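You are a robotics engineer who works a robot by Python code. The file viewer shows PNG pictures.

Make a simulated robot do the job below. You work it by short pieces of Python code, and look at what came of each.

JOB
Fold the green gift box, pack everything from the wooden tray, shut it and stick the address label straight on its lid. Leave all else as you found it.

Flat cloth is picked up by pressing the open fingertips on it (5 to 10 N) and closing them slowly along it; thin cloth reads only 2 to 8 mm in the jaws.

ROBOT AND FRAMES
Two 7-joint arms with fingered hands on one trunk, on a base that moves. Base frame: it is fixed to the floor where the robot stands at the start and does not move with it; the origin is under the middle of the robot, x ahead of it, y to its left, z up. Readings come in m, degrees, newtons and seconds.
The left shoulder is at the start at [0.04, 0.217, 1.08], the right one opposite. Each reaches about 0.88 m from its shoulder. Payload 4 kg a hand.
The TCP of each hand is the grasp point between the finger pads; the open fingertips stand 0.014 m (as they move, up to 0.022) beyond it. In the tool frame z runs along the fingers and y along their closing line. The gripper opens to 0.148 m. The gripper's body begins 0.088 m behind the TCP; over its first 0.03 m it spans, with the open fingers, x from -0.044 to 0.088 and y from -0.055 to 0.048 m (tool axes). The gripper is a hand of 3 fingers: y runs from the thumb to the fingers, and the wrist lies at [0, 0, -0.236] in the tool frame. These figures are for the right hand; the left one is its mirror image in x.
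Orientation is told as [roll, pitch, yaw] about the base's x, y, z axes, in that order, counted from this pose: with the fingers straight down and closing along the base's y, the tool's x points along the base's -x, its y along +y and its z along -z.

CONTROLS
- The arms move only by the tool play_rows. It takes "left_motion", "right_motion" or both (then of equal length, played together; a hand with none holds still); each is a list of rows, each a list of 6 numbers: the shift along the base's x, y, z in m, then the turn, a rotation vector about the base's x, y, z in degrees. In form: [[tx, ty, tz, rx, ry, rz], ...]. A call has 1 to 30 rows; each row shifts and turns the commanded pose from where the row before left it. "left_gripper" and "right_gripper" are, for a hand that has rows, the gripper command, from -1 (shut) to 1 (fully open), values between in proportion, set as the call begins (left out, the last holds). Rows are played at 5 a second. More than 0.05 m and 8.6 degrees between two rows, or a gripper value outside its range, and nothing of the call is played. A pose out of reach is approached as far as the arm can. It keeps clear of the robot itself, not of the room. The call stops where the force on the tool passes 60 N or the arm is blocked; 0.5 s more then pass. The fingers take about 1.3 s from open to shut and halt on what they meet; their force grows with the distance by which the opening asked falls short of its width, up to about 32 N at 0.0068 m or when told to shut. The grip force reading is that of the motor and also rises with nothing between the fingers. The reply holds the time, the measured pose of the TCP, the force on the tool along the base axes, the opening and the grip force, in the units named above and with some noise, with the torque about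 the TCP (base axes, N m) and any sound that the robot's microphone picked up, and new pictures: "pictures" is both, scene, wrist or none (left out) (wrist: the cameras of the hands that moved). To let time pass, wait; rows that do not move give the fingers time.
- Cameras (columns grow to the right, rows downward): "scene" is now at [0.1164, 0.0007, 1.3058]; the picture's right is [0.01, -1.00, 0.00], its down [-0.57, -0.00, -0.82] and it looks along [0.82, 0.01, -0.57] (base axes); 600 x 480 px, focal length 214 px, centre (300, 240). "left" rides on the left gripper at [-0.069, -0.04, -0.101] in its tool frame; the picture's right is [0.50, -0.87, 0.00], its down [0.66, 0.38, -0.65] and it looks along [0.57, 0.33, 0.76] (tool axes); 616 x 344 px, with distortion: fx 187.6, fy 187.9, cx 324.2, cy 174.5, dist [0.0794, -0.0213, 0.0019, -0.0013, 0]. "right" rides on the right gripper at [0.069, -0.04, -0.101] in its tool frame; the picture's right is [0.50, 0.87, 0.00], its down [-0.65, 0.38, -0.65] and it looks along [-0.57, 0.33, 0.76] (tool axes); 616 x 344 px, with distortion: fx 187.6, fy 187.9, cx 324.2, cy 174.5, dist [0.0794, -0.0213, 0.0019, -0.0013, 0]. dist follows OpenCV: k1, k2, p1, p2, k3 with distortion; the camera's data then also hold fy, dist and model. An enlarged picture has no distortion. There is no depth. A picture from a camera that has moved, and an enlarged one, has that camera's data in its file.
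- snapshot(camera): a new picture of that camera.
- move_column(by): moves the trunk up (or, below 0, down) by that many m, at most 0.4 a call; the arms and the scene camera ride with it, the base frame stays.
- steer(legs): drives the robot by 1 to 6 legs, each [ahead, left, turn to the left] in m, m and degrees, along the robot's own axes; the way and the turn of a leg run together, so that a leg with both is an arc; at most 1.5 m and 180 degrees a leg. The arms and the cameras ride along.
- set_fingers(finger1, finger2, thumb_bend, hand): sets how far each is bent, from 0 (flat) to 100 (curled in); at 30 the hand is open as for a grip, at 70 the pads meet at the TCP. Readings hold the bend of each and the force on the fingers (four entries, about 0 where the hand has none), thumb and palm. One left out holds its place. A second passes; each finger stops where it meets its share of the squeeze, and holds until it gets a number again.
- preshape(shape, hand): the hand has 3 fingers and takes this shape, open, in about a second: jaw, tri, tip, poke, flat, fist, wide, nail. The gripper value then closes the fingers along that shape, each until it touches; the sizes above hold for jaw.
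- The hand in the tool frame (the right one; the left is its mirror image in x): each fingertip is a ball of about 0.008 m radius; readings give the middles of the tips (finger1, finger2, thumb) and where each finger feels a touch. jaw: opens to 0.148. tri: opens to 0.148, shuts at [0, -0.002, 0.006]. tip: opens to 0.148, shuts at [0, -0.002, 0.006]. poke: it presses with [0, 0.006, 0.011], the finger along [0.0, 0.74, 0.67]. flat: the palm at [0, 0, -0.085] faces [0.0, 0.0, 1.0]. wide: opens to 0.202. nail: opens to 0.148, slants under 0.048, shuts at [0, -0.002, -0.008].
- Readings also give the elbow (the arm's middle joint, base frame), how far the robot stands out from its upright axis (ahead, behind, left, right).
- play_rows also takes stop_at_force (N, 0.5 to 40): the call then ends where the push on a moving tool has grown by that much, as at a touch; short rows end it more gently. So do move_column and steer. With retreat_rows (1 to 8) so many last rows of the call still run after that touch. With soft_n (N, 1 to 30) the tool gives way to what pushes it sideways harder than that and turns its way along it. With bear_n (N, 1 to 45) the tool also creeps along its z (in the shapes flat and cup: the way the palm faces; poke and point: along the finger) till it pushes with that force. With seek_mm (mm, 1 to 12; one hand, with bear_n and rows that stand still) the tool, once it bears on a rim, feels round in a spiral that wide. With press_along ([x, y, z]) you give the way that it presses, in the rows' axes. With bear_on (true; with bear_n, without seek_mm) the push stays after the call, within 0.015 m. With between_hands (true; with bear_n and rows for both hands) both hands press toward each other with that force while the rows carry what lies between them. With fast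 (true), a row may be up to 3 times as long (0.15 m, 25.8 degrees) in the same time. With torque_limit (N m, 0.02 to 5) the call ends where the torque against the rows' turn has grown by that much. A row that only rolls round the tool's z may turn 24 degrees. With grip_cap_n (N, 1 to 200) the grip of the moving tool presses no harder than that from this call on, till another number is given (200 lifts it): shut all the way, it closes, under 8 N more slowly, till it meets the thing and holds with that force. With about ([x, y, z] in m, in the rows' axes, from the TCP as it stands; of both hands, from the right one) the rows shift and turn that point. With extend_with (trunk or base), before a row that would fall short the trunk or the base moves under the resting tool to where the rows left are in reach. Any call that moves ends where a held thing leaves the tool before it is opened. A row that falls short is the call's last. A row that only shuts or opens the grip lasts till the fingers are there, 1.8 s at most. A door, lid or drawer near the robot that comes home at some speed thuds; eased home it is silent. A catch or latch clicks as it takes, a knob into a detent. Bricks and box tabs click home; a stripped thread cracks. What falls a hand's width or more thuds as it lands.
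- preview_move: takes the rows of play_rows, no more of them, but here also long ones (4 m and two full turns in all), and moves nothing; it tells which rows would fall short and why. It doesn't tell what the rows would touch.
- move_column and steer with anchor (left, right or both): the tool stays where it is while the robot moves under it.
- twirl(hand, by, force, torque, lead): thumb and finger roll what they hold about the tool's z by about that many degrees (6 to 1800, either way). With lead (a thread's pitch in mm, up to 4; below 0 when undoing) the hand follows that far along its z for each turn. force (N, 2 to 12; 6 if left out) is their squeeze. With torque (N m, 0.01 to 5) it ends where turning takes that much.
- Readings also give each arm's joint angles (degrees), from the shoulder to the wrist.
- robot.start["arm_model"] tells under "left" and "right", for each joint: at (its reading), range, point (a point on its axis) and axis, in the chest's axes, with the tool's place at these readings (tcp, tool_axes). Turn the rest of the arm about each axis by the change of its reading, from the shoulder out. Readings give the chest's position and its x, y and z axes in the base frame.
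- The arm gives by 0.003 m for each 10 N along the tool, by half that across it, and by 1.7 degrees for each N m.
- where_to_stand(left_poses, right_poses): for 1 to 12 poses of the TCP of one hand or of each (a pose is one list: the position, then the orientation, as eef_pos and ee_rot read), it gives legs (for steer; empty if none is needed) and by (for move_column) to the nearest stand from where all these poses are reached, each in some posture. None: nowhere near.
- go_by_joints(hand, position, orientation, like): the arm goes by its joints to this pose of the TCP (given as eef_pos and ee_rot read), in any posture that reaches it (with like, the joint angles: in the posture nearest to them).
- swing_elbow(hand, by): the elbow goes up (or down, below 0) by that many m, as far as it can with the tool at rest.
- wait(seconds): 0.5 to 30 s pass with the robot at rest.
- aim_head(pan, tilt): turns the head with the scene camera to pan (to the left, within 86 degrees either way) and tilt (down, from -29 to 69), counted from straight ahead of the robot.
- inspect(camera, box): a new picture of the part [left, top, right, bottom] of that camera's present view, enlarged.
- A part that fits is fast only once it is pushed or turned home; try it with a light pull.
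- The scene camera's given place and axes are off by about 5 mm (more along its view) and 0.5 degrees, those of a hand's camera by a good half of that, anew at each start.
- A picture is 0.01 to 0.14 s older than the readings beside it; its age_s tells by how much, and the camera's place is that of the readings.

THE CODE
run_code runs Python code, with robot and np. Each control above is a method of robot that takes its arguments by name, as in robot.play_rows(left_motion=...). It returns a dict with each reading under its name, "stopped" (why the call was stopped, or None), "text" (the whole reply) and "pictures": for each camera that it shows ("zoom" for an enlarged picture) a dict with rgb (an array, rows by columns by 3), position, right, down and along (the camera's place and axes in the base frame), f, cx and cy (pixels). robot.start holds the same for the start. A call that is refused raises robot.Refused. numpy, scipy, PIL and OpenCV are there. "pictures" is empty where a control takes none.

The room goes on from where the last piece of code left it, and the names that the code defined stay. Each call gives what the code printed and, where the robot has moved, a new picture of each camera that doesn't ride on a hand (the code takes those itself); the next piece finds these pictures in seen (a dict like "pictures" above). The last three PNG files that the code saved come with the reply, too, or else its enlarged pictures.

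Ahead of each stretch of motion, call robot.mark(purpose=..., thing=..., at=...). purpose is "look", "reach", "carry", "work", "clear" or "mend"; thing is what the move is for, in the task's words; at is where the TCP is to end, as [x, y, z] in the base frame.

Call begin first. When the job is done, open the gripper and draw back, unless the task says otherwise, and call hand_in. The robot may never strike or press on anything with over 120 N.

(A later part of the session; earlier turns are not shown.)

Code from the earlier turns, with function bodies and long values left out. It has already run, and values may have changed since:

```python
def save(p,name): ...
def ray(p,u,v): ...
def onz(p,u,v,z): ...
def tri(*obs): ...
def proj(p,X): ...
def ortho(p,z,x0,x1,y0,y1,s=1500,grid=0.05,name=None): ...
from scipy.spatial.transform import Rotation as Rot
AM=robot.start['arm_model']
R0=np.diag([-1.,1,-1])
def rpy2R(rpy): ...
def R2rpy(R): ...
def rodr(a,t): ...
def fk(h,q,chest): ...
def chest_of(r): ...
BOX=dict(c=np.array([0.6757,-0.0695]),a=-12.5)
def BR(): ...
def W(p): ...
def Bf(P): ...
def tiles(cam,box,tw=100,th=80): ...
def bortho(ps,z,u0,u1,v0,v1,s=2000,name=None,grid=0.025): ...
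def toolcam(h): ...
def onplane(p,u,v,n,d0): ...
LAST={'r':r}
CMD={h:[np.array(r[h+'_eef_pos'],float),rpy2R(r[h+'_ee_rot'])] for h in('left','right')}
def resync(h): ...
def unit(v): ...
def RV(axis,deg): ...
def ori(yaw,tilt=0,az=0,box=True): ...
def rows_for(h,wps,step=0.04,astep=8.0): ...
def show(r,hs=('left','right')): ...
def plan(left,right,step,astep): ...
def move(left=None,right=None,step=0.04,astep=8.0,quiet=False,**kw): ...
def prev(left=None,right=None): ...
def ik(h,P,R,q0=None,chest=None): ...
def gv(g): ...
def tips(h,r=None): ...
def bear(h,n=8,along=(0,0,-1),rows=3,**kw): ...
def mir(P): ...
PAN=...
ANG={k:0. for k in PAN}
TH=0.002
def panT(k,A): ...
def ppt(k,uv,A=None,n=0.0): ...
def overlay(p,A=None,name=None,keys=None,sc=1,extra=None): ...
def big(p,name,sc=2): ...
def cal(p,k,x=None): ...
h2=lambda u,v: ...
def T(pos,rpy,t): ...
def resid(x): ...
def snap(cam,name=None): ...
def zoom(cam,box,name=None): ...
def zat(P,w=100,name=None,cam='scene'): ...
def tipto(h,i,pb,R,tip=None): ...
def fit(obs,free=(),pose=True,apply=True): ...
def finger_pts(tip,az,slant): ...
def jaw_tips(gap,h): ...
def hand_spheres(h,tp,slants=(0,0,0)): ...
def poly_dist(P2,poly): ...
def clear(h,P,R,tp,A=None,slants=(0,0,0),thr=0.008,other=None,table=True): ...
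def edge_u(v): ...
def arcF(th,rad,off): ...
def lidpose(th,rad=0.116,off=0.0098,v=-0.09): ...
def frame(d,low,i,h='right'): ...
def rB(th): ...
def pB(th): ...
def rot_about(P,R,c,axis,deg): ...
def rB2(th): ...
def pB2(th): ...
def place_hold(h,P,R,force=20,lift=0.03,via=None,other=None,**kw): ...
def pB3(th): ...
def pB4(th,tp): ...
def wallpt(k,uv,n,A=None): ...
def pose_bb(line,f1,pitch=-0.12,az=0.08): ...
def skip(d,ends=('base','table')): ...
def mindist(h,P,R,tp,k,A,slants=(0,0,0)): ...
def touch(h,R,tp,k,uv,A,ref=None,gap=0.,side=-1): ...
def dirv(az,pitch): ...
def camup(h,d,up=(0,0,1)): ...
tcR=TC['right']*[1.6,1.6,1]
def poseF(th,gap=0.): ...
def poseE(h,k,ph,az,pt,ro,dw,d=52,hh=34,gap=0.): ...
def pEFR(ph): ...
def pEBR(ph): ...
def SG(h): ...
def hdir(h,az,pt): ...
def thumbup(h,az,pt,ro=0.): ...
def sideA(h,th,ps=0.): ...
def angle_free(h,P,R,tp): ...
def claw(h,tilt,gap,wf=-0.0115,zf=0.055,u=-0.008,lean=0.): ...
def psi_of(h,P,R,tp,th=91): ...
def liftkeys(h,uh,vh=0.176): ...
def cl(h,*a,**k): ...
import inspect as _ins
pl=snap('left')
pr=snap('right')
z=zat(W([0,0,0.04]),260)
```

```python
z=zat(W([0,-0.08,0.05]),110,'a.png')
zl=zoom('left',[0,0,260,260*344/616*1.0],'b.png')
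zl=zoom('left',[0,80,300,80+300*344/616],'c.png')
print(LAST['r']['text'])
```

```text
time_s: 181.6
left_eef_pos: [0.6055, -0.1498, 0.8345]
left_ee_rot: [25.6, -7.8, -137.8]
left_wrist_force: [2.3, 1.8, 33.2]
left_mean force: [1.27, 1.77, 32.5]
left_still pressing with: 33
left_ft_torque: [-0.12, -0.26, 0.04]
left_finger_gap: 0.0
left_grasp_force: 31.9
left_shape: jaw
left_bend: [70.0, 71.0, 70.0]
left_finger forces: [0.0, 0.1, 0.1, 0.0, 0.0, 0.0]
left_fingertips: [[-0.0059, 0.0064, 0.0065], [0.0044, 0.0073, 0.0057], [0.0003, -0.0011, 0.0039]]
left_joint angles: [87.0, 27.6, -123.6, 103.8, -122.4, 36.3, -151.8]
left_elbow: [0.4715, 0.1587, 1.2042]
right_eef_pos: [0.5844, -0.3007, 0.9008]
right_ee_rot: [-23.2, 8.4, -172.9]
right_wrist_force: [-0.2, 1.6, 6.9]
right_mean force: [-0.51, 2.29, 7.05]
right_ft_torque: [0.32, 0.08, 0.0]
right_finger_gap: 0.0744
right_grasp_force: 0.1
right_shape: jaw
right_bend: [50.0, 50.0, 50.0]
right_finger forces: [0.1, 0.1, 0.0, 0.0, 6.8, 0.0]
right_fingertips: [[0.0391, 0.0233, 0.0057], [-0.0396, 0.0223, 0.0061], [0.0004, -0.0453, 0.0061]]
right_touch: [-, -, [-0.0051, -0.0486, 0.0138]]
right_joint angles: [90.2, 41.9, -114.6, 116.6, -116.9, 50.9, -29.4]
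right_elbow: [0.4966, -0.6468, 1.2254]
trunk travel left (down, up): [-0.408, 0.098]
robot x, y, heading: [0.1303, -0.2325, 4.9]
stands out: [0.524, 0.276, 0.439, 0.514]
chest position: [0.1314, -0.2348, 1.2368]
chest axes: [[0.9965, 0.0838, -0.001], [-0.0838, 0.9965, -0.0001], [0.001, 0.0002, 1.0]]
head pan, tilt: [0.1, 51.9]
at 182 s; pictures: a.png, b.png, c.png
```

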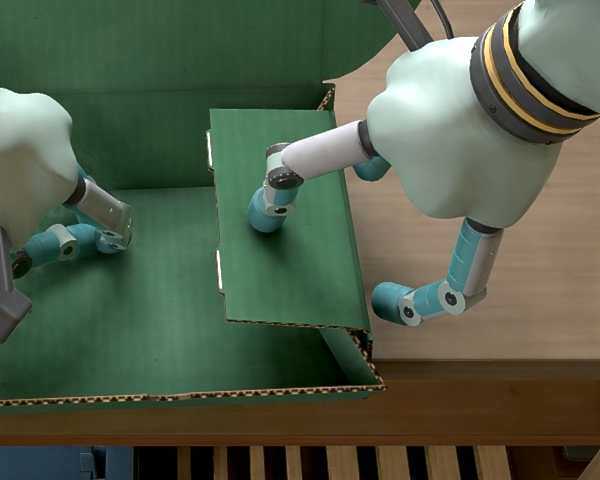

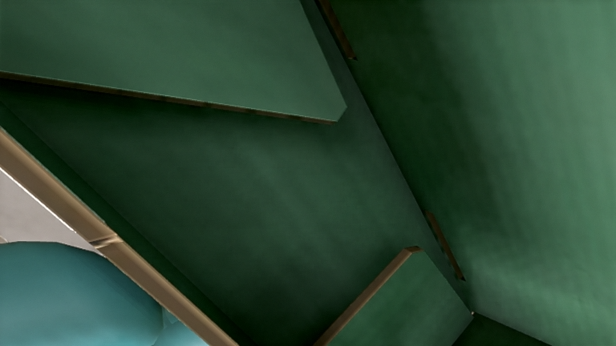

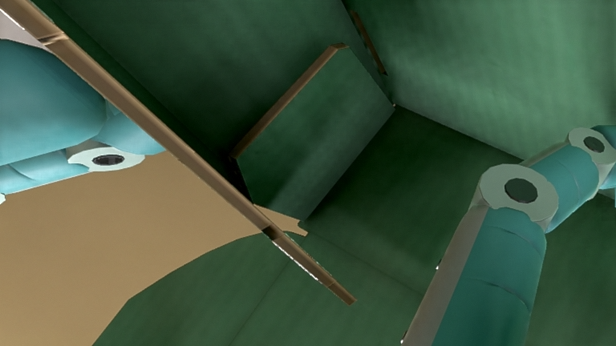

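```python
print(AM['left']['range'],AM['right']['range'])
def sph(h,P,R,tp):
    S=hand_spheres(h,tp);return [s[0] for s in S],np.array([s[1] for s in S])@R.T+P,np.array([s[2] for s in S])
def pdist(C,rad,k,A):
    Rk,t=panT(k,{**ANG,**A});Q=(Bf(C)-t)@Rk
    return np.hypot(poly_dist(Q[:,:2],PAN[k][3]),np.maximum(np.abs(Q[:,2]-TH/2)-TH/2,0))-rad
def hh(a,b):
    d=np.linalg.norm(a[1][:,None]-b[1],axis=-1)-a[2][:,None]-b[2];i,j=np.unravel_index(d.argmin(),d.shape);return round(d.min()*1000),a[0][i],b[0][j]
# right hand: f1 behind B, f2 on outer wall
tpR=jaw_tips(0.075,'right')
def rpose(az,pt,ro,Bang,z1=0.052,gapB=0.0,tp=tpR,v2=-0.124):
    R=thumbup('right',az,pt,ro);T=tp@R.T@BR()
    u1=0.074+(z1-0.002)/np.tan(np.radians(Bang))+(0.0105+gapB)/np.sin(np.radians(Bang))
    t1=np.array([u1,v2+T[0,1]-T[1,1],z1]);return W(t1)-R@tp[0],R
for az,pt,ro in[(105,-10,0),(108,-10,0),(108,-15,0),(105,-15,10),(105,-15,-10),(108,-20,-15),(108,-20,15),(108,-25,-25),(108,-25,25)]:
    P,R=rpose(az,pt,ro,90);A=dict(B=90,F=90,R=90,Rs=45,Ri=45,eFR=90,eBR=90)
    q,e,pts=ik('right',P,R)
    print(az,pt,ro,(Bf(P+tpR@R.T)*1000).round().tolist(),clear('right',P,R,tpR,A,thr=0.012),q.round(),round(e,4))
```

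```text
[[-66.0, 170.0], [-23.0, 147.0], [-147.0, 147.0], [2.0, 144.0], [-164.0, 164.0], [-164.0, 164.0], [-172.0, 172.0]] [[-66.0, 170.0], [-23.0, 147.0], [-147.0, 147.0], [2.0, 144.0], [-164.0, 164.0], [-164.0, 164.0], [-172.0, 172.0]]
105 -10 0 [[84.0, -104.0, 52.0], [8.0, -124.0, 52.0], [43.0, -102.0, 119.0]] {'f12-B': 10, 'f13-B': 2, 'f1tip-B': 0, 'f2tip-eFR': 8, 'f12-eBR': 11, 'f13-eBR': 4, 'f1tip-eBR': 4, 'f23-eBR': 10, 'f2tip-eBR': 3, 'th1-flR': 9, 'f12-R': 8, 'f13-R': 3, 'f1tip-R': 5, 'f23-R': 7, 'f2tip-R': 0} [  55.   28.  -73.   41.  -67.  111. -149.] 0.0001
108 -10 0 [[84.0, -100.0, 52.0], [10.0, -124.0, 52.0], [43.0, -101.0, 119.0]] {'f12-B': 9, 'f13-B': 2, 'f1tip-B': 0, 'f2tip-eFR': 9, 'f12-eBR': 9, 'f13-eBR': 5, 'f1tip-eBR': 6, 'f23-eBR': 10, 'f2tip-eBR': 3, 'th1-flR': 5, 'f12-R': 7, 'f13-R': 5, 'f1tip-R': 8, 'f23-R': 7, 'f2tip-R': 0} [  58.   24.  -76.   33.  -70.  118. -156.] 0.0001
108 -15 0 [[84.0, -100.0, 52.0], [10.0, -124.0, 52.0], [42.0, -95.0, 118.0]] {'f12-B': 8, 'f13-B': 2, 'f1tip-B': 0, 'f2tip-eFR': 9, 'f12-eBR': 9, 'f13-eBR': 5, 'f1tip-eBR': 6, 'f23-eBR': 9, 'f2tip-eBR': 3, 'th1-flR': 6, 'f12-R': 7, 'f13-R': 5, 'f1tip-R': 8, 'f23-R': 6, 'f2tip-R': 0} [  58.   28.  -77.   43.  -69.  109. -147.] 0.0
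105 -15 10 [[85.0, -107.0, 52.0], [9.0, -124.0, 65.0], [54.0, -96.0, 124.0]] {'f13-B': 2, 'f1tip-B': 0, 'f2tip-eFR': 10, 'f13-eBR': 4, 'f1tip-eBR': 2, 'f23-eBR': 11, 'f2tip-eBR': 4, 'th1-flR': -3, 'th2-flR': 6, 'f12-R': 10, 'f13-R': 3, 'f1tip-R': 3, 'f23-R': 7, 'f2tip-R': 0, 'f23-Rs': 10, 'f2tip-Rs': 6} [  57.   31.  -75.   48.  -66.  103. -132.] 0.0
105 -15 -10 [[84.0, -100.0, 52.0], [10.0, -124.0, 39.0], [32.0, -99.0, 110.0]] {'f12-B': 8, 'f13-B': 2, 'f1tip-B': 0, 'f2tip-eFR': 10, 'f12-eBR': 9, 'f13-eBR': 4, 'f1tip-eBR': 6, 'f23-eBR': 10, 'f2tip-eBR': 3, 'f12-R': 6, 'f13-R': 4, 'f1tip-R': 7, 'f23-R': 7, 'f2tip-R': 0} [  55.   30.  -74.   48.  -67.  103. -152.] 0.0
108 -20 -15 [[85.0, -94.0, 52.0], [14.0, -124.0, 33.0], [26.0, -93.0, 104.0]] {'f12-B': 6, 'f13-B': 2, 'f1tip-B': 0, 'f12-eBR': 7, 'f13-eBR': 6, 'f1tip-eBR': 11, 'f23-eBR': 9, 'f2tip-eBR': 3, 'f12-R': 6, 'f13-R': 6, 'f23-R': 6, 'f2tip-R': 0} [  58.   30.  -77.   49.  -69.  101. -156.] 0.0
108 -20 15 [[85.0, -107.0, 52.0], [10.0, -124.0, 71.0], [57.0, -89.0, 124.0]] {'f13-B': 2, 'f1tip-B': 0, 'th2-lid': 9, 'th3-lid': 10, 'f13-eBR': 4, 'f1tip-eBR': 2, 'f2tip-eBR': 7, 'th1-flR': -11, 'th2-flR': 1, 'th3-flR': 10, 'body-flR': 7, 'f12-R': 10, 'f13-R': 3, 'f1tip-R': 3, 'f23-R': 6, 'f2tip-R': 0, 'f23-Rs': 7, 'f2tip-Rs': 2, 'f2tip-Ri': 8} [  61.   30.  -79.   49.  -68.  102. -125.] 0.0
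108 -25 -25 [[84.0, -89.0, 52.0], [21.0, -124.0, 22.0], [17.0, -90.0, 93.0]] {'f12-B': 5, 'f13-B': 2, 'f1tip-B': 0, 'f12-lid': 11, 'f13-lid': 12, 'f12-eBR': 7, 'f13-eBR': 9, 'f23-eBR': 9, 'f2tip-eBR': 3, 'f12-flR': 12, 'cam-flR': 5, 'f12-R': 7, 'f13-R': 10, 'f23-R': 6, 'f2tip-R': 0, 'th2-Rs': 12, 'th3-Rs': 11, 'th2-Ri': 11, 'th3-Ri': 6, 'thtip-Ri': 3} [  59.   31.  -78.   54.  -71.   95. -160.] 0.0
108 -25 25 [[84.0, -115.0, 52.0], [12.0, -124.0, 82.0], [68.0, -86.0, 123.0]] {'f13-B': 7, 'f1tip-B': 1, 'th1-lid': 10, 'th2-lid': -2, 'th3-lid': 0, 'thtip-lid': 3, 'f13-eBR': 7, 'f1tip-eBR': 2, 'th1-flR': -9, 'th2-flR': -10, 'th3-flR': 1, 'thtip-flR': 11, 'body-flR': 4, 'f13-R': 4, 'f1tip-R': 1, 'f23-R': 9, 'f2tip-R': 2, 'f23-Rs': 9, 'f2tip-Rs': 2, 'f2tip-Ri': 6} [  64.   32.  -81.   54.  -68.   97. -110.] 0.0
at 182 s; pictures: none, as the robot has not moved
```

```python
RP=(103,-22,-12)
PR1,RR1=rpose(*RP,90,z1=0.055);PR0,RR0=rpose(*RP,69,z1=0.05,gapB=0.004)
A90=dict(B=90,F=90,R=90,Rs=45,Ri=45,eFR=90,eBR=90)
print((Bf(PR1+tpR@RR1.T)*1000).round(),clear('right',PR1,RR1,tpR,A90,thr=0.012),ik('right',PR1,RR1)[0].round())
print((Bf(PR0+tpR@RR0.T)*1000).round(),clear('right',PR0,RR0,tpR,thr=0.012),ik('right',PR0,RR0)[0].round())
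rnow=(np.array(LAST['r']['right_eef_pos']),rpy2R(LAST['r']['right_ee_rot']),np.array(LAST['r']['right_fingertips']))
print((Bf(tips('right'))*1000).round())
def stateR(ps,F=90,R=90): return dict(B=F,F=F,R=R,Rs=ps/2,Ri=ps/2,eFR=90,eBR=90)
def lpose(yaw,tf,tl,A,uE,s,tp):
    """hand leaning to the front by tf and to the left by tl; finger1 on the inner wall s mm from its hinge"""
    R=BR()@RV([-1,0,0],tl)@RV([0,-1,0],tf)@RV([0,0,1],yaw)@R0
    E=wallpt('Ri',(uE,-193-s),-10.3,A);return W(E)-R@tp[0],R
def solveL(yaw,tf,tl,A,s,tp,gapF=0.):
    u=-25.
    for _ in range(20):
        P,R=lpose(yaw,tf,tl,A,u,s,tp);n,C,rad=sph('left',P,R,tp);idx=[i for i,x in enumerate(n) if x.startswith('th')]
        Rk,t=panT('F',{**ANG,**A});Q=(Bf(P+R@tp[2])-t)@Rk;d=-Q[2]-0.0085-gapF
        u+=d*1000*0.9
    return P,R,u
for gap in(0.05,0.06):
  tpL=jaw_tips(gap,'left')
  print('gap',gap)
  for yaw,tf,tl,A,s,gF,oth in[(-75,28,10,{},50,0.003,rnow),(-75,28,20,{},50,0.003,rnow),(-90,28,20,{},50,0.003,rnow),(-75,28,15,stateR(80),52,0,(PR1,RR1,tpR)),(-75,10,15,stateR(120),52,0,(PR1,RR1,tpR)),(-75,0,20,stateR(150),50,0,(PR1,RR1,tpR)),(-75,0,20,stateR(180),46,0,(PR1,RR1,tpR)),(-75,10,30,stateR(180),46,0,(PR1,RR1,tpR))]:
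    P,R,u=solveL(yaw,tf,tl,A,s,tpL,gF);q,e,_=ik('left',P,R)
    print(yaw,tf,tl,A.get('Rs'),(Bf(P+tpL@R.T)*1000).round().tolist(),clear('left',P,R,tpL,A,thr=0.005),hh(sph('left',P,R,tpL),sph('right',*oth)),q.round())
```

```text
[[  84. -101.   55.]
 [  11. -124.   40.]
 [  28.  -91.  109.]] {'f12-B': 7, 'f13-B': 1, 'f1tip-B': 0, 'f13-lid': 11, 'f2tip-eFR': 10, 'f12-eBR': 8, 'f13-eBR': 4, 'f1tip-eBR': 6, 'f23-eBR': 9, 'f2tip-eBR': 3, 'f12-flR': 11, 'f13-flR': 12, 'f12-R': 5, 'f13-R': 4, 'f1tip-R': 7, 'f23-R': 6, 'f2tip-R': 0} [  56.   35.  -74.   60.  -67.   90. -142.]
[[ 108. -101.   50.]
 [  34. -124.   35.]
 [  52.  -91.  104.]] {'f12-B': 8, 'f13-B': 4, 'f1tip-B': 4, 'f13-lid': 10, 'f1tip-lid': 11, 'f12-eBR': 9, 'f13-eBR': 6, 'f1tip-eBR': 9, 'f12-flR': 8, 'f13-flR': 9, 'cam-flR': -11, 'f23-R': 12, 'f2tip-R': 5} [  58.   30.  -75.   49.  -69.   96. -148.]
[[  34. -122.   72.]
 [ -44. -121.   61.]
 [  -8.  -59.   93.]]
gap 0.05
-75 28 10 None [[-64.0, -51.0, 96.0], [-77.0, 2.0, 79.0], [-113.0, -41.0, 68.0]] {'thtip-F': 3, 'f1tip-Ri': -1} (36, 'f11', 'th1') [  95.   -1. -124.  131. -164.   94.  -44.]
-75 28 20 None [[-64.0, -51.0, 96.0], [-77.0, -2.0, 70.0], [-112.0, -46.0, 66.0]] {'thtip-F': 3, 'f1tip-Ri': 0} (37, 'f11', 'th1') [ 105.   -6. -135.  132. -164.   73.  -18.]
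-90 28 20 None [[-68.0, -51.0, 96.0], [-68.0, 2.0, 76.0], [-112.0, -32.0, 64.0]] {'th3-F': 5, 'thtip-F': 3, 'f1tip-Ri': -1} (42, 'f1tip', 'th3') [ 105.   -4. -134.  132. -164.   74.  -35.]
-75 28 15 40.0 [[-36.0, -60.0, 99.0], [-49.0, -8.0, 78.0], [-84.0, -52.0, 70.0]] {'th3-F': 3, 'thtip-F': 0, 'f1tip-Ri': -1} (54, 'f1tip', 'thtip') [  97.    1. -127.  128. -164.   83.  -38.]
-75 10 15 60.0 [[-30.0, -58.0, 61.0], [-45.0, -5.0, 44.0], [-84.0, -46.0, 48.0]] {'th2-F': 3, 'th3-F': 1, 'thtip-F': 0, 'f1tip-Ri': -1} (42, 'f11', 'thtip') [  81.   16. -107.  117. -144.   78.  -75.]
-75 0 20 75.0 [[-29.0, -73.0, 39.0], [-44.0, -21.0, 20.0], [-84.0, -59.0, 33.0]] {'th2-F': -1, 'th3-F': 0, 'thtip-F': 0, 'f1tip-Ri': -1} (30, 'f11', 'thtip') [  79.   17. -108.  107. -126.   63.  -84.]
-75 0 20 90.0 [[-29.0, -97.0, 29.0], [-44.0, -45.0, 10.0], [-84.0, -83.0, 24.0]] {'f2tip-base': -1, 'th2-F': -1, 'th3-F': 0, 'thtip-F': 0, 'f1tip-eFR': 5, 'f11-Rs': 3, 'f12-Rs': 5, 'f11-Ri': 2, 'f12-Ri': 3, 'f13-Ri': 2, 'f1tip-Ri': -1, 'f2tip-table': 1} (27, 'f11', 'thtip') [  78.   13. -108.  104. -127.   63.  -83.]
-75 10 30 90.0 [[-30.0, -97.0, 29.0], [-45.0, -50.0, -1.0], [-84.0, -89.0, 13.0]] {'f23-base': -5, 'f2tip-base': -8, 'f21-F': 5, 'body-F': 2, 'th2-F': 3, 'th3-F': 1, 'thtip-F': 0, 'f1tip-eFR': 5, 'f13-Ri': 3, 'f1tip-Ri': -1, 'f23-table': -3, 'f2tip-table': -9} (33, 'f1tip', 'f2tip') [  63.   20.  -97.  112. -154.   68.  -78.]
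gap 0.06
-75 28 10 None [[-55.0, -51.0, 96.0], [-70.0, 10.0, 77.0], [-111.0, -40.0, 63.0]] {'th3-F': 5, 'thtip-F': 3, 'f1tip-Ri': -1} (29, 'f11', 'th1') [  95.   -0. -124.  130. -164.   93.  -44.]
-75 28 20 None [[-55.0, -51.0, 96.0], [-70.0, 6.0, 66.0], [-111.0, -46.0, 62.0]] {'th3-F': 4, 'thtip-F': 3, 'f1tip-Ri': 0} (29, 'f1tip', 'th3') [ 104.   -4. -135.  131. -164.   73.  -20.]
-90 28 20 None [[-60.0, -51.0, 96.0], [-60.0, 11.0, 73.0], [-110.0, -30.0, 59.0]] {'th3-F': 4, 'thtip-F': 3, 'f1tip-Ri': -1} (34, 'f1tip', 'th3') [ 104.   -2. -134.  131. -164.   73.  -38.]
-75 28 15 40.0 [[-28.0, -60.0, 99.0], [-43.0, -1.0, 75.0], [-84.0, -51.0, 66.0]] {'th3-F': 3, 'thtip-F': 0, 'f1tip-Ri': -1} (48, 'f1tip', 'thtip') [  98.    2. -128.  127. -164.   81.  -37.]
-75 10 15 60.0 [[-22.0, -58.0, 61.0], [-39.0, 3.0, 42.0], [-84.0, -44.0, 46.0]] {'th2-F': 3, 'th3-F': 1, 'thtip-F': 0, 'f1tip-Ri': -1} (36, 'f11', 'thtip') [  81.   16. -107.  116. -144.   77.  -75.]
-75 0 20 75.0 [[-21.0, -73.0, 39.0], [-38.0, -14.0, 17.0], [-84.0, -57.0, 33.0]] {'th2-F': -1, 'th3-F': 0, 'thtip-F': 0, 'f1tip-Ri': -1} (25, 'f11', 'thtip') [  80.   17. -108.  107. -125.   62.  -85.]
-75 0 20 90.0 [[-21.0, -97.0, 29.0], [-38.0, -37.0, 7.0], [-85.0, -81.0, 23.0]] {'f23-base': 3, 'f2tip-base': -4, 'th2-F': -1, 'th3-F': 0, 'thtip-F': 0, 'f1tip-eFR': 5, 'f11-Rs': 4, 'f11-Ri': 3, 'f12-Ri': 4, 'f13-Ri': 2, 'f1tip-Ri': -1, 'f2tip-table': -2} (20, 'f11', 'thtip') [  78.   13. -108.  103. -126.   62.  -84.]
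-75 10 30 90.0 [[-22.0, -97.0, 29.0], [-39.0, -43.0, -5.0], [-85.0, -87.0, 11.0]] {'f22-base': 2, 'f23-base': -9, 'f2tip-base': -3, 'thtip-base': 5, 'body-F': 3, 'th2-F': 3, 'th3-F': 1, 'thtip-F': 0, 'f1tip-eFR': 5, 'f13-Ri': 3, 'f1tip-Ri': -1, 'f22-table': 4, 'f23-table': -8, 'f2tip-table': -9} (26, 'f1tip', 'f2tip') [  63.   20.  -97.  112. -153.   67.  -79.]
at 182 s; pictures: none, as the robot has not moved
```

```python
for RPx in[(103,-12,-12),(104,-10,-8),(103,-12,0),(101,-8,-12),(103,-15,-25)]:
    a=rpose(*RPx,69,z1=0.05,gapB=0.004);b=rpose(*RPx,90,z1=0.055)
    f=lambda d:{k:v for k,v in d.items() if not k.startswith(('f13','f1tip','f2tip','f23'))}
    print(RPx,(Bf(b[0]+tpR@b[1].T)*1000).round().tolist(),f(clear('right',*a,tpR,thr=0.012)),f(clear('right',*b,tpR,A90,thr=0.008)),ik('right',*a)[0].round())
for gap in(0.08,0.09):
  tpL=jaw_tips(gap,'left')
  print('gap',gap)
  for yaw,tf,tl,A,s,gF,oth in[(-100,8,30,{},50,0.003,rnow),(-105,5,32,{},50,0.003,rnow),(-100,8,30,stateR(80),52,0,(PR1,RR1,tpR)),(-100,3,18,stateR(120),50,0,(PR1,RR1,tpR)),(-100,0,10,stateR(150),46,0,(PR1,RR1,tpR)),(-100,0,8,stateR(180),42,0,(PR1,RR1,tpR))]:
    P,R,u=solveL(yaw,tf,tl,A,s,tpL,gF);q,e,_=ik('left',P,R)
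    print(yaw,tf,tl,A.get('Rs'),(Bf(P+tpL@R.T)*1000).round().tolist(),clear('left',P,R,tpL,A,thr=0.006),hh(sph('left',P,R,tpL),sph('right',*oth)),q.round())
```

```text
(103, -12, -12) [[85.0, -103.0, 55.0], [10.0, -124.0, 39.0], [30.0, -103.0, 112.0]] {'f12-B': 11, 'cam-flR': 10} {'f12-R': 7} [  57.   24.  -73.   32.  -70.  113. -164.]
(104, -10, -8) [[85.0, -103.0, 55.0], [9.0, -124.0, 44.0], [35.0, -105.0, 116.0]] {'f12-B': 12} {'f12-R': 8} [  58.   20.  -75.   22.  -72.  122. -169.]
(103, -12, 0) [[85.0, -106.0, 55.0], [8.0, -124.0, 55.0], [43.0, -101.0, 122.0]] {} {} [  58.   24.  -74.   33.  -69.  113. -151.]
(101, -8, -12) [[84.0, -107.0, 55.0], [9.0, -124.0, 39.0], [31.0, -109.0, 113.0]] {} {} [  55.   23.  -72.   28.  -69.  116. -168.]
(103, -15, -25) [[84.0, -100.0, 55.0], [17.0, -124.0, 23.0], [19.0, -103.0, 99.0]] {'f12-B': 8, 'f12-eBR': 10, 'f12-flR': 11, 'cam-flR': 4, 'thtip-R': 10, 'th3-Rs': 8, 'thtip-Rs': 4, 'th3-Ri': 7, 'thtip-Ri': 3, 'f21-table': 6, 'f22-table': 9} {'f12-B': 7, 'f12-eBR': 8, 'f12-R': 6} [  53.   24.  -59.   36.  -84.  112. -172.]
gap 0.08
-100 8 30 None [[-48.0, -51.0, 96.0], [-33.0, 21.0, 57.0], [-111.0, -9.0, 61.0]] {'th3-F': 2, 'thtip-F': 3, 'f13-Ri': 5, 'f1tip-Ri': 0} (19, 'f11', 'th1') [  77.   30. -104.  125. -144.   62.  -97.]
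-105 5 32 None [[-52.0, -51.0, 96.0], [-30.0, 18.0, 55.0], [-110.0, -4.0, 60.0]] {'th2-F': 5, 'th3-F': 1, 'thtip-F': 3, 'f13-Ri': 5, 'f1tip-Ri': 0} (22, 'f11', 'th1') [  78.   31. -106.  123. -137.   55. -105.]
-100 8 30 40.0 [[-21.0, -60.0, 99.0], [-7.0, 12.0, 60.0], [-85.0, -18.0, 65.0]] {'th2-F': 5, 'th3-F': 1, 'thtip-F': 0, 'f13-Ri': 5, 'f1tip-Ri': 0} (42, 'f1tip', 'thtip') [  79.   28. -105.  119. -138.   58. -100.]
-100 3 18 60.0 [[-21.0, -59.0, 62.0], [-6.0, 19.0, 38.0], [-85.0, -10.0, 42.0]] {'th2-F': 0, 'th3-F': 0, 'thtip-F': 0, 'f1tip-Ri': -1} (38, 'f11', 'thtip') [  87.   20. -114.  111. -125.   60. -105.]
-100 0 10 75.0 [[-21.0, -75.0, 42.0], [-6.0, 5.0, 28.0], [-84.0, -23.0, 33.0]] {'th2-F': -1, 'th3-F': 0, 'thtip-F': 0, 'f13-Ri': 4, 'f1tip-Ri': -1} (26, 'f11', 'thtip') [  89.   11. -117.  103. -116.   63. -109.]
-100 0 8 90.0 [[-21.0, -97.0, 33.0], [-6.0, -16.0, 22.0], [-84.0, -44.0, 26.0]] {'th2-F': -1, 'th3-F': 0, 'thtip-F': 0, 'f12-eFR': 3, 'f1tip-eFR': 5, 'f11-R': 5, 'f12-R': 3, 'f11-Rs': 0, 'f12-Rs': -3, 'f11-Ri': 2, 'f12-Ri': -5, 'f13-Ri': 1, 'f1tip-Ri': -1} (25, 'f1tip', 'f2tip') [  89.    6. -118.   99. -114.   64. -110.]
gap 0.09
-100 8 30 None [[-40.0, -51.0, 96.0], [-24.0, 28.0, 52.0], [-109.0, -5.0, 58.0]] {'th2-F': 3, 'th3-F': 1, 'thtip-F': 3, 'f13-Ri': 5, 'f1tip-Ri': 0} (15, 'f1tip', 'th3') [  77.   31. -104.  124. -143.   60.  -98.]
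-105 5 32 None [[-44.0, -51.0, 96.0], [-20.0, 25.0, 50.0], [-109.0, 1.0, 57.0]] {'th2-F': 1, 'th3-F': 0, 'thtip-F': 3, 'f13-Ri': 5, 'f1tip-Ri': 0} (18, 'f11', 'th1') [  79.   32. -106.  122. -136.   53. -106.]
-100 8 30 40.0 [[-15.0, -60.0, 99.0], [1.0, 19.0, 56.0], [-84.0, -14.0, 61.0]] {'th2-F': 3, 'th3-F': 1, 'thtip-F': 0, 'f13-Ri': 5, 'f1tip-Ri': 0} (37, 'f1tip', 'thtip') [  80.   29. -105.  119. -137.   57. -101.]
-100 3 18 60.0 [[-14.0, -59.0, 62.0], [2.0, 27.0, 35.0], [-84.0, -4.0, 40.0]] {'th2-F': 0, 'th3-F': 0, 'thtip-F': 0, 'f1tip-Ri': -1} (34, 'f11', 'thtip') [  87.   20. -114.  111. -124.   59. -106.]
-100 0 10 75.0 [[-14.0, -75.0, 42.0], [2.0, 14.0, 26.0], [-85.0, -17.0, 32.0]] {'th2-F': -1, 'th3-F': 0, 'thtip-F': 0, 'f13-Ri': 4, 'f1tip-Ri': -1} (21, 'f11', 'thtip') [  89.   11. -118.  102. -115.   62. -111.]
-100 0 8 90.0 [[-14.0, -97.0, 33.0], [2.0, -7.0, 20.0], [-84.0, -38.0, 25.0]] {'th2-F': -1, 'th3-F': 0, 'thtip-F': 0, 'f12-eFR': 5, 'f1tip-eFR': 5, 'f12-R': 5, 'f11-Rs': 2, 'f12-Rs': -2, 'f11-Ri': 3, 'f12-Ri': -4, 'f13-Ri': 1, 'f1tip-Ri': -1} (20, 'f1tip', 'f2tip') [  89.    6. -118.   98. -114.   64. -111.]
at 182 s; pictures: none, as the robot has not moved
```

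```python
from scipy.spatial.transform import Slerp
def pathcheck(h,keys,tp,A=None,start=None,n=6,thr=0.006,ign=(),other=None,tps=None,As=None):
    p,R=start or CMD[h];q=None
    for j,k in enumerate(keys):
        P,Q=np.asarray(k[0]),(k[1] if k[1] is not None else R);sl=Slerp([0,1],Rot.from_matrix([R,Q]));out={};hm=(999,)
        for t in np.linspace(0,1,n+1)[1:]:
            tt=tp if tps is None else tps[j]+(tps[j+1]-tps[j])*t
            AA=A if As is None else {kk:{**ANG,**As[j]}[kk]*(1-t)+{**ANG,**As[j+1]}[kk]*t for kk in ANG}
            Pt,Rt=p+(P-p)*t,sl(t).as_matrix()
            for kk,v in clear(h,Pt,Rt,tt,AA,thr=thr).items():
                if not any(kk.startswith(i) or kk.endswith(i) for i in ign): out[kk]=min(out.get(kk,99),v)
            if other: hm=min(hm,hh(sph(h,Pt,Rt,tt),sph(*other)))
            q,e,pts=ik(h,Pt,Rt,q)
        print(j,'tips',(Bf(P+tt@Q.T)*1000).round().astype(int).tolist(),out,hm if other else '','q',q.round().astype(int).tolist(),'e',round(e*1000,1))
        p,R=P,Q
tpR=jaw_tips(0.105,'right');RP=(100,-15,-7)
PR1,RR1=rpose(*RP,90,z1=0.056,tp=tpR);PR0,RR0=rpose(*RP,69,z1=0.051,gapB=0.004,tp=tpR)
dB=lambda *d:BR()@np.array(d,float)/1000
Rm=thumbup('right',96,-42,-4)
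kR=[(W([0.005,-0.122,0.092]),thumbup('right',92,-58,-2)),(W([0.035,-0.138,0.088]),thumbup('right',98,-30,-5)),(PR0+dB(2,-24,0),RR0),(PR0,RR0)]
tpL=jaw_tips(0.072,'left')
KL=[(-102,6,34,{},48,0.003),(-100,8,32,stateR(80),50,0),(-98,4,22,stateR(120),48,0),(-95,0,17,stateR(150),43,0),(-95,0,17,stateR(180),38,0)]
kL=[solveL(y,tf,tl,A,s,tpL,g)[:2] for y,tf,tl,A,s,g in KL]
print('right');pathcheck('right',kR,tpR,start=rnow[:2],thr=0.01,other=('left',*kL[0],tpL))
pathcheck('right',[(PR1,RR1)],tpR,start=(PR0,RR0),As=[{},A90],thr=0.007)
print('left');pathcheck('left',kL,tpL,start=kL[0],As=[{}]+[k[3] for k in KL],other=('right',PR1,RR1,tpR),thr=0.005)
print(hh(sph('left',*kL[0],tpL),sph('right',*rnow)))
```

```text
right
0 tips [[59, -141, 72], [-45, -148, 70], [1, -68, 119]] {'thtip-Ri': 6} (25, 'th1', 'f11') q [86, 45, -108, 103, -87, 54, -64] e 0.0
1 tips [[90, -138, 63], [-12, -157, 55], [25, -104, 137]] {} (50, 'thtip', 'f13') q [66, 45, -89, 75, -57, 72, -122] e 0.0
2 tips [[110, -127, 51], [8, -148, 39], [44, -116, 132]] {} (87, 'thtip', 'f11') q [60, 35, -85, 50, -52, 96, -150] e 0.0
3 tips [[108, -103, 51], [6, -124, 39], [42, -92, 132]] {'f1tip-B': 4, 'f1tip-eBR': 6, 'f13-B': 4, 'f13-eBR': 6, 'cam-flR': 6, 'f2tip-R': 5, 'f12-B': 10} (92, 'f2tip', 'f1tip') q [59, 34, -85, 54, -51, 91, -146] e 0.0
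0 tips [[85, -103, 56], [-17, -124, 44], [19, -92, 137]] {'f13-B': 1, 'f1tip-B': 0, 'f13-eBR': 3, 'cam-flR': 5, 'f2tip-R': 0, 'f1tip-eBR': 4, 'f13-R': 3, 'f2tip-eFR': 3, 'f12-R': 6, 'f1tip-R': 6, 'f23-R': 7}  q [51, 37, -69, 64, -63, 89, -137] e 0.0
left
0 tips [[-55, -53, 96], [-39, 9, 55], [-111, -14, 62]] {'th3-F': 2, 'thtip-F': 3, 'f1tip-Ri': 0} (72, 'f11', 'thtip') q [75, 32, -103, 124, -141, 56, -101] e 0.0
1 tips [[-27, -62, 99], [-14, 3, 61], [-85, -25, 66]] {'th3-F': 1, 'thtip-F': 0, 'f13-Ri': 5, 'f1tip-Ri': -1, 'th2-F': 5} (46, 'f12', 'thtip') q [77, 29, -102, 120, -140, 58, -100] e 0.0
2 tips [[-25, -61, 63], [-14, 9, 36], [-84, -19, 42]] {'th2-F': 1, 'th3-F': 0, 'thtip-F': 0, 'f1tip-Ri': -1} (36, 'f11', 'thtip') q [80, 23, -106, 113, -132, 64, -105] e 0.0
3 tips [[-22, -77, 45], [-15, -4, 22], [-85, -35, 32]] {'th2-F': -1, 'th3-F': 0, 'thtip-F': 0, 'f1tip-Ri': -1, 'f13-Ri': 5} (28, 'f11', 'thtip') q [80, 17, -106, 105, -125, 67, -108] e 0.0
4 tips [[-22, -97, 37], [-15, -24, 15], [-84, -55, 24]] {'th2-F': -1, 'th3-F': 0, 'thtip-F': 0, 'f13-Ri': 2, 'f1tip-Ri': -1, 'f12-Ri': 2, 'f2tip-base': 4, 'f1tip-eFR': 5, 'f12-Rs': 3} (11, 'f1tip', 'f2tip') q [79, 14, -106, 102, -125, 67, -108] e 0.0
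(23, 'f11', 'th1')
at 182 s; pictures: none, as the robot has not moved
```

```python
tpL=jaw_tips(0.08,'left')
KL=[(-98,7,33,{},48,0.002),(-98,8,32,stateR(80),50,0),(-96,4,22,stateR(120),48,0),(-95,0,17,stateR(150),43,0),(-95,0,17,stateR(180),37,0)]
kL=[solveL(y,tf,tl,A,s,tpL,g)[:2] for y,tf,tl,A,s,g in KL]
resync('left')
P0,Rn=CMD['left'];P1,R1=kL[0]
sl=Slerp([0,1],Rot.from_matrix([Rn,R1]))
way=[(P0+dB(-6,0,32),sl(0.1).as_matrix(),1),(W([-0.005,0.02,0.092]),sl(0.5).as_matrix(),3),(P1+dB(8,6,38),sl(0.9).as_matrix(),3),(P1+dB(-3,0,28),R1,1),(P1+dB(-2,0,8),R1,2)]
t0=np.array(LAST['r']['left_fingertips'])
pathcheck('left',way,tpL,tps=[t0,(t0+tpL)/2,tpL,tpL,tpL,tpL],other=('right',*rnow),thr=0.008)
pathcheck('left',kL,tpL,start=kL[0],As=[{}]+[k[3] for k in KL],thr=0.005)
prev(left=way)
```

```text
0 tips [[20, 17, 52], [55, 46, 44], [13, 58, 32]] {'f1tip-base': 7, 'f2tip-base': 5, 'thtip-base': 3, 'f2tip-table': 7, 'thtip-table': 5} (60, 'f11', 'thtip') q [90, 29, -122, 107, -119, 38, -150] e 0.0
1 tips [[-6, -25, 110], [38, 40, 80], [-45, 37, 70]] {'f1tip-Ri': 7} (21, 'f1tip', 'thtip') q [90, 32, -114, 115, -123, 46, -128] e 0.0
2 tips [[-40, -49, 133], [-22, 21, 92], [-101, -5, 97]] {} (10, 'f1tip', 'th2') q [84, 32, -106, 125, -135, 55, -100] e 0.0
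3 tips [[-47, -53, 124], [-36, 17, 80], [-112, -15, 89]] {} (13, 'f1tip', 'th2') q [81, 31, -105, 126, -140, 57, -93] e 0.0
4 tips [[-46, -53, 104], [-35, 17, 60], [-111, -15, 69]] {'thtip-F': 1, 'th3-F': 3, 'f1tip-Ri': 7} (18, 'f1tip', 'th2') q [78, 31, -106, 125, -142, 56, -93] e 0.0
0 tips [[-44, -53, 96], [-33, 17, 52], [-109, -15, 61]] {'th2-F': 5, 'th3-F': 0, 'thtip-F': 2, 'f1tip-Ri': 0}  q [75, 32, -102, 124, -142, 58, -97] e 0.0
1 tips [[-20, -62, 99], [-8, 9, 57], [-85, -23, 64]] {'th2-F': 4, 'th3-F': 1, 'thtip-F': 0, 'f13-Ri': 5, 'f1tip-Ri': -1}  q [76, 29, -102, 119, -139, 58, -100] e 0.0
2 tips [[-17, -61, 63], [-9, 16, 33], [-84, -18, 41]] {'th2-F': 1, 'th3-F': 0, 'thtip-F': 0, 'f1tip-Ri': -1}  q [79, 23, -106, 112, -132, 64, -104] e 0.0
3 tips [[-16, -77, 45], [-9, 2, 20], [-84, -31, 31]] {'th2-F': -1, 'th3-F': 0, 'thtip-F': 0, 'f1tip-Ri': -1, 'f13-Ri': 5}  q [80, 17, -107, 105, -124, 67, -109] e 0.0
4 tips [[-16, -97, 38], [-9, -17, 14], [-85, -51, 24]] {'th2-F': -1, 'th3-F': 0, 'thtip-F': 0, 'f13-Ri': 2, 'f1tip-Ri': -1, 'f2tip-base': 3, 'f1tip-eFR': 5, 'f12-Rs': 4, 'f12-Ri': 3, 'f2tip-table': 5}  q [79, 14, -107, 102, -124, 67, -109] e 0.0
every row is in reach
left fingertips at the last pose, as now bent (base frame): [[0.518, -0.228, 0.885], [0.52, -0.219, 0.88], [0.51, -0.221, 0.884]]
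at 182 s; pictures: scene
```

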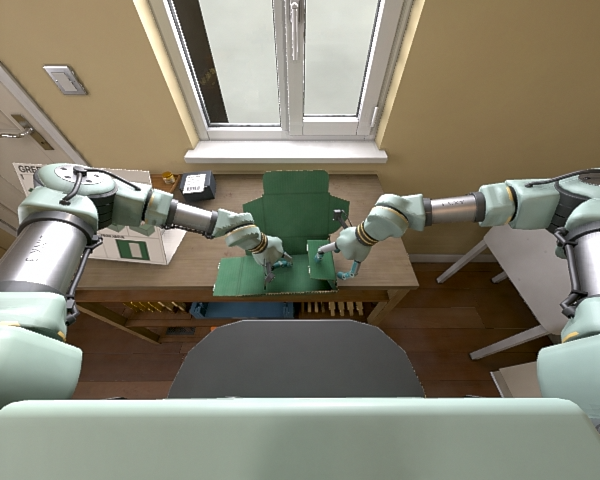

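```python
way=[(P0+dB(-6,4,32),sl(0.1).as_matrix(),1),(W([-0.012,0.034,0.098]),sl(0.5).as_matrix(),3),(P1+dB(2,14,40),sl(0.9).as_matrix(),3),(P1+dB(-6,2,28),R1,1),(P1+dB(-5,0,9),R1,2)]
pathcheck('left',way,tpL,tps=[t0,(t0+tpL)/2,tpL,tpL,tpL,tpL],other=('right',*rnow),thr=0.008)
robot.mark(purpose='reach',thing='front wall and right inner wall of the box',at=[float(x) for x in P1])
r=move(left=way,left_gripper=gv(0.08))
print((Bf(tips('left'))*1000).round(),(Bf(tips('right'))*1000).round())
z=zat(W([0,-0.05,0.05]),150);overlay(z,ANG,'a.png');big(snap('left'),'b.png')
```

```text
0 tips [[20, 21, 52], [55, 50, 44], [13, 62, 32]] {'f1tip-base': 7, 'f2tip-base': 5, 'thtip-base': 3, 'f2tip-table': 7, 'thtip-table': 5} (64, 'f11', 'thtip') q [90, 30, -122, 107, -118, 38, -150] e 0.0
1 tips [[-13, -11, 116], [31, 54, 86], [-52, 51, 76]] {} (36, 'f1tip', 'thtip') q [91, 34, -115, 118, -123, 46, -128] e 0.0
2 tips [[-46, -41, 135], [-28, 29, 94], [-107, 3, 99]] {} (19, 'f1tip', 'th1') q [85, 33, -106, 127, -136, 56, -99] e 0.0
3 tips [[-50, -51, 124], [-39, 19, 80], [-115, -13, 89]] {} (20, 'f1tip', 'th1') q [81, 32, -105, 127, -140, 57, -93] e 0.0
4 tips [[-49, -53, 105], [-38, 17, 61], [-114, -15, 70]] {'thtip-F': 4, 'th3-F': 6} (21, 'f11', 'th1') q [78, 31, -106, 125, -143, 56, -93] e 0.0
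t 184.2 stopped: None
  > left joints allow a turn about the tool's z of: [130.0, -320.0]
left box mm [-76.  -12.2  69.9] W [ 0.5042 -0.2194  0.8899] err [ -8.3   0.7 -13.5] rot [10.0, -32.5, -91.5] F(box) [-0.6  1.7  3. ] gap 0.0801 gf 0.1 ff [3.5, 0.0, 0.0, 0.0, 0.0, 0.0]
   q [76.4, 31.6, -105.8, 125.9, -143.3, 55.6, -92.8] elbow [0.452, 0.1767, 1.152]
[[ -57.  -53.   91.]
 [ -46.   17.   46.]
 [-123.  -13.   58.]] [[  35. -122.   71.]
 [ -43. -121.   60.]
 [  -6.  -59.   92.]]
at 184 s; pictures: scene, a.png, b.png
```

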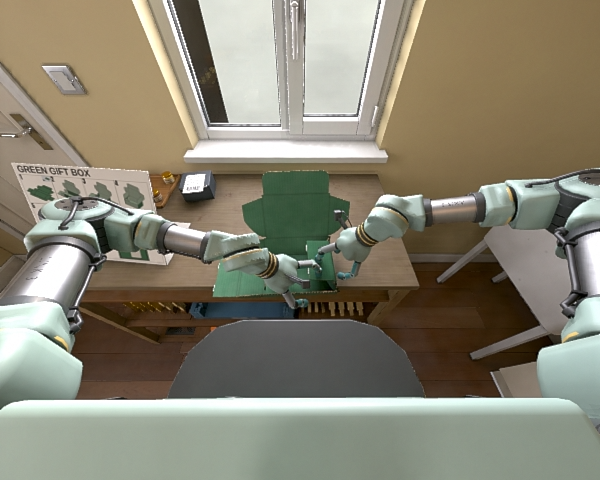

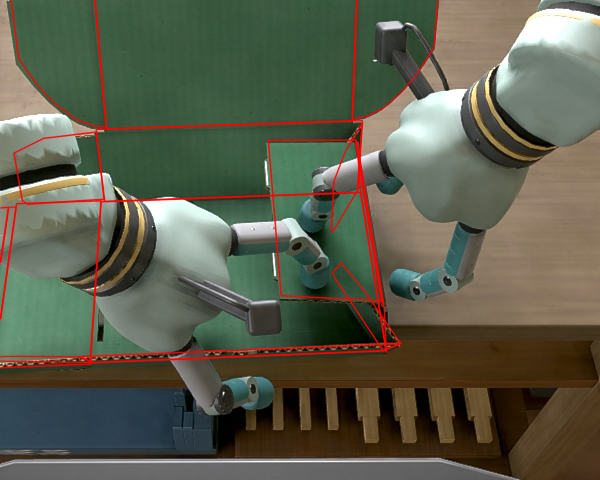

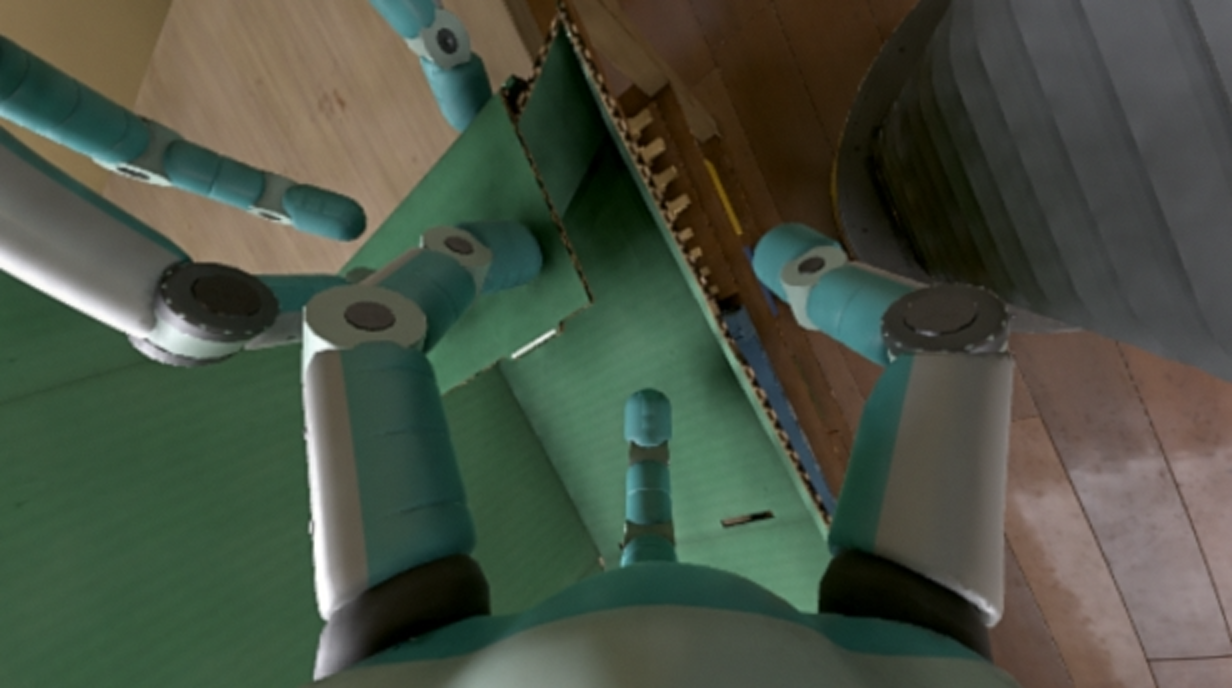

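```python
resync('left');resync('right')
r=move(left=[(CMD['left'][0]+dB(12,0,0.5),None,2)])
robot.mark(purpose='reach',thing='back wall and right side wall of the box',at=[float(x) for x in PR0])
kR=[(W([0.006,-0.124,0.096]),thumbup('right',92,-58,-2)),(W([0.035,-0.140,0.090]),thumbup('right',98,-30,-5)),(PR0+dB(2,-26,0),RR0)]
r=move(right=kR,right_gripper=gv(0.105));show(r,['left'])
print((Bf(tips('left'))*1000).round(),(Bf(tips('right'))*1000).round())
z=zat(W([0,-0.05,0.05]),150);overlay(z,ANG,'a.png');big(snap('left'),'b.png');overlay(snap('right'),ANG,'c.png',sc=2)
```

```text
t 185.3 stopped: None
  > left joints allow a turn about the tool's z of: [130.0, -320.0]
left box mm [-63.8 -13.9  69.3] W [ 0.5166 -0.2195  0.8893] err [ 0.5 -1.6 -1.1] rot [10.2, -32.5, -91.9] F(box) [-1.   0.2  2.7] gap 0.0801 gf 0.0 ff [3.2, 0.0, 0.0, 0.1, 0.0, 0.0]
   q [77.1, 31.4, -105.8, 123.5, -140.2, 53.8, -95.2] elbow [0.4527, 0.1762, 1.1552]
t 187.5 stopped: None
  > right joints allow a turn about the tool's z of: [340.0, -20.0]
right box mm [  54.1 -140.6   73.2] W [ 0.6495 -0.3303  0.8932] err [-1.  -2.7 -2.2] rot [-74.7, 7.1, -160.8] F(box) [ 0.3 -0.8 -0.1] gap 0.1059 gf 0.1 ff [0.1, 0.1, 0.0, 0.0, 0.0, 0.0]
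   q [60.2, 37.1, -87.1, 54.1, -49.8, 92.8, -149.2] elbow [0.4714, -0.6204, 1.0856]
t 187.5 stopped: None
  > right joints allow a turn about the tool's z of: [340.0, -20.0]
left box mm [-63.  -14.4  69.8] W [ 0.5174 -0.2199  0.8898] err [ 1.3 -2.  -0.6] rot [10.4, -32.5, -91.8] F(box) [-0.4 -1.9  3.5] gap 0.08 gf 0.1 ff [3.5, 0.0, 0.0, 0.1, 0.0, 0.0]
   q [77.1, 31.4, -105.7, 123.6, -140.4, 53.9, -95.1] elbow [0.4527, 0.1762, 1.1552]
[[ -45.  -55.   91.]
 [ -33.   14.   46.]
 [-110.  -15.   57.]] [[ 109. -132.   50.]
 [   8. -152.   37.]
 [  43. -121.  130.]]
at 188 s; pictures: scene, a.png, b.png, c.png
```

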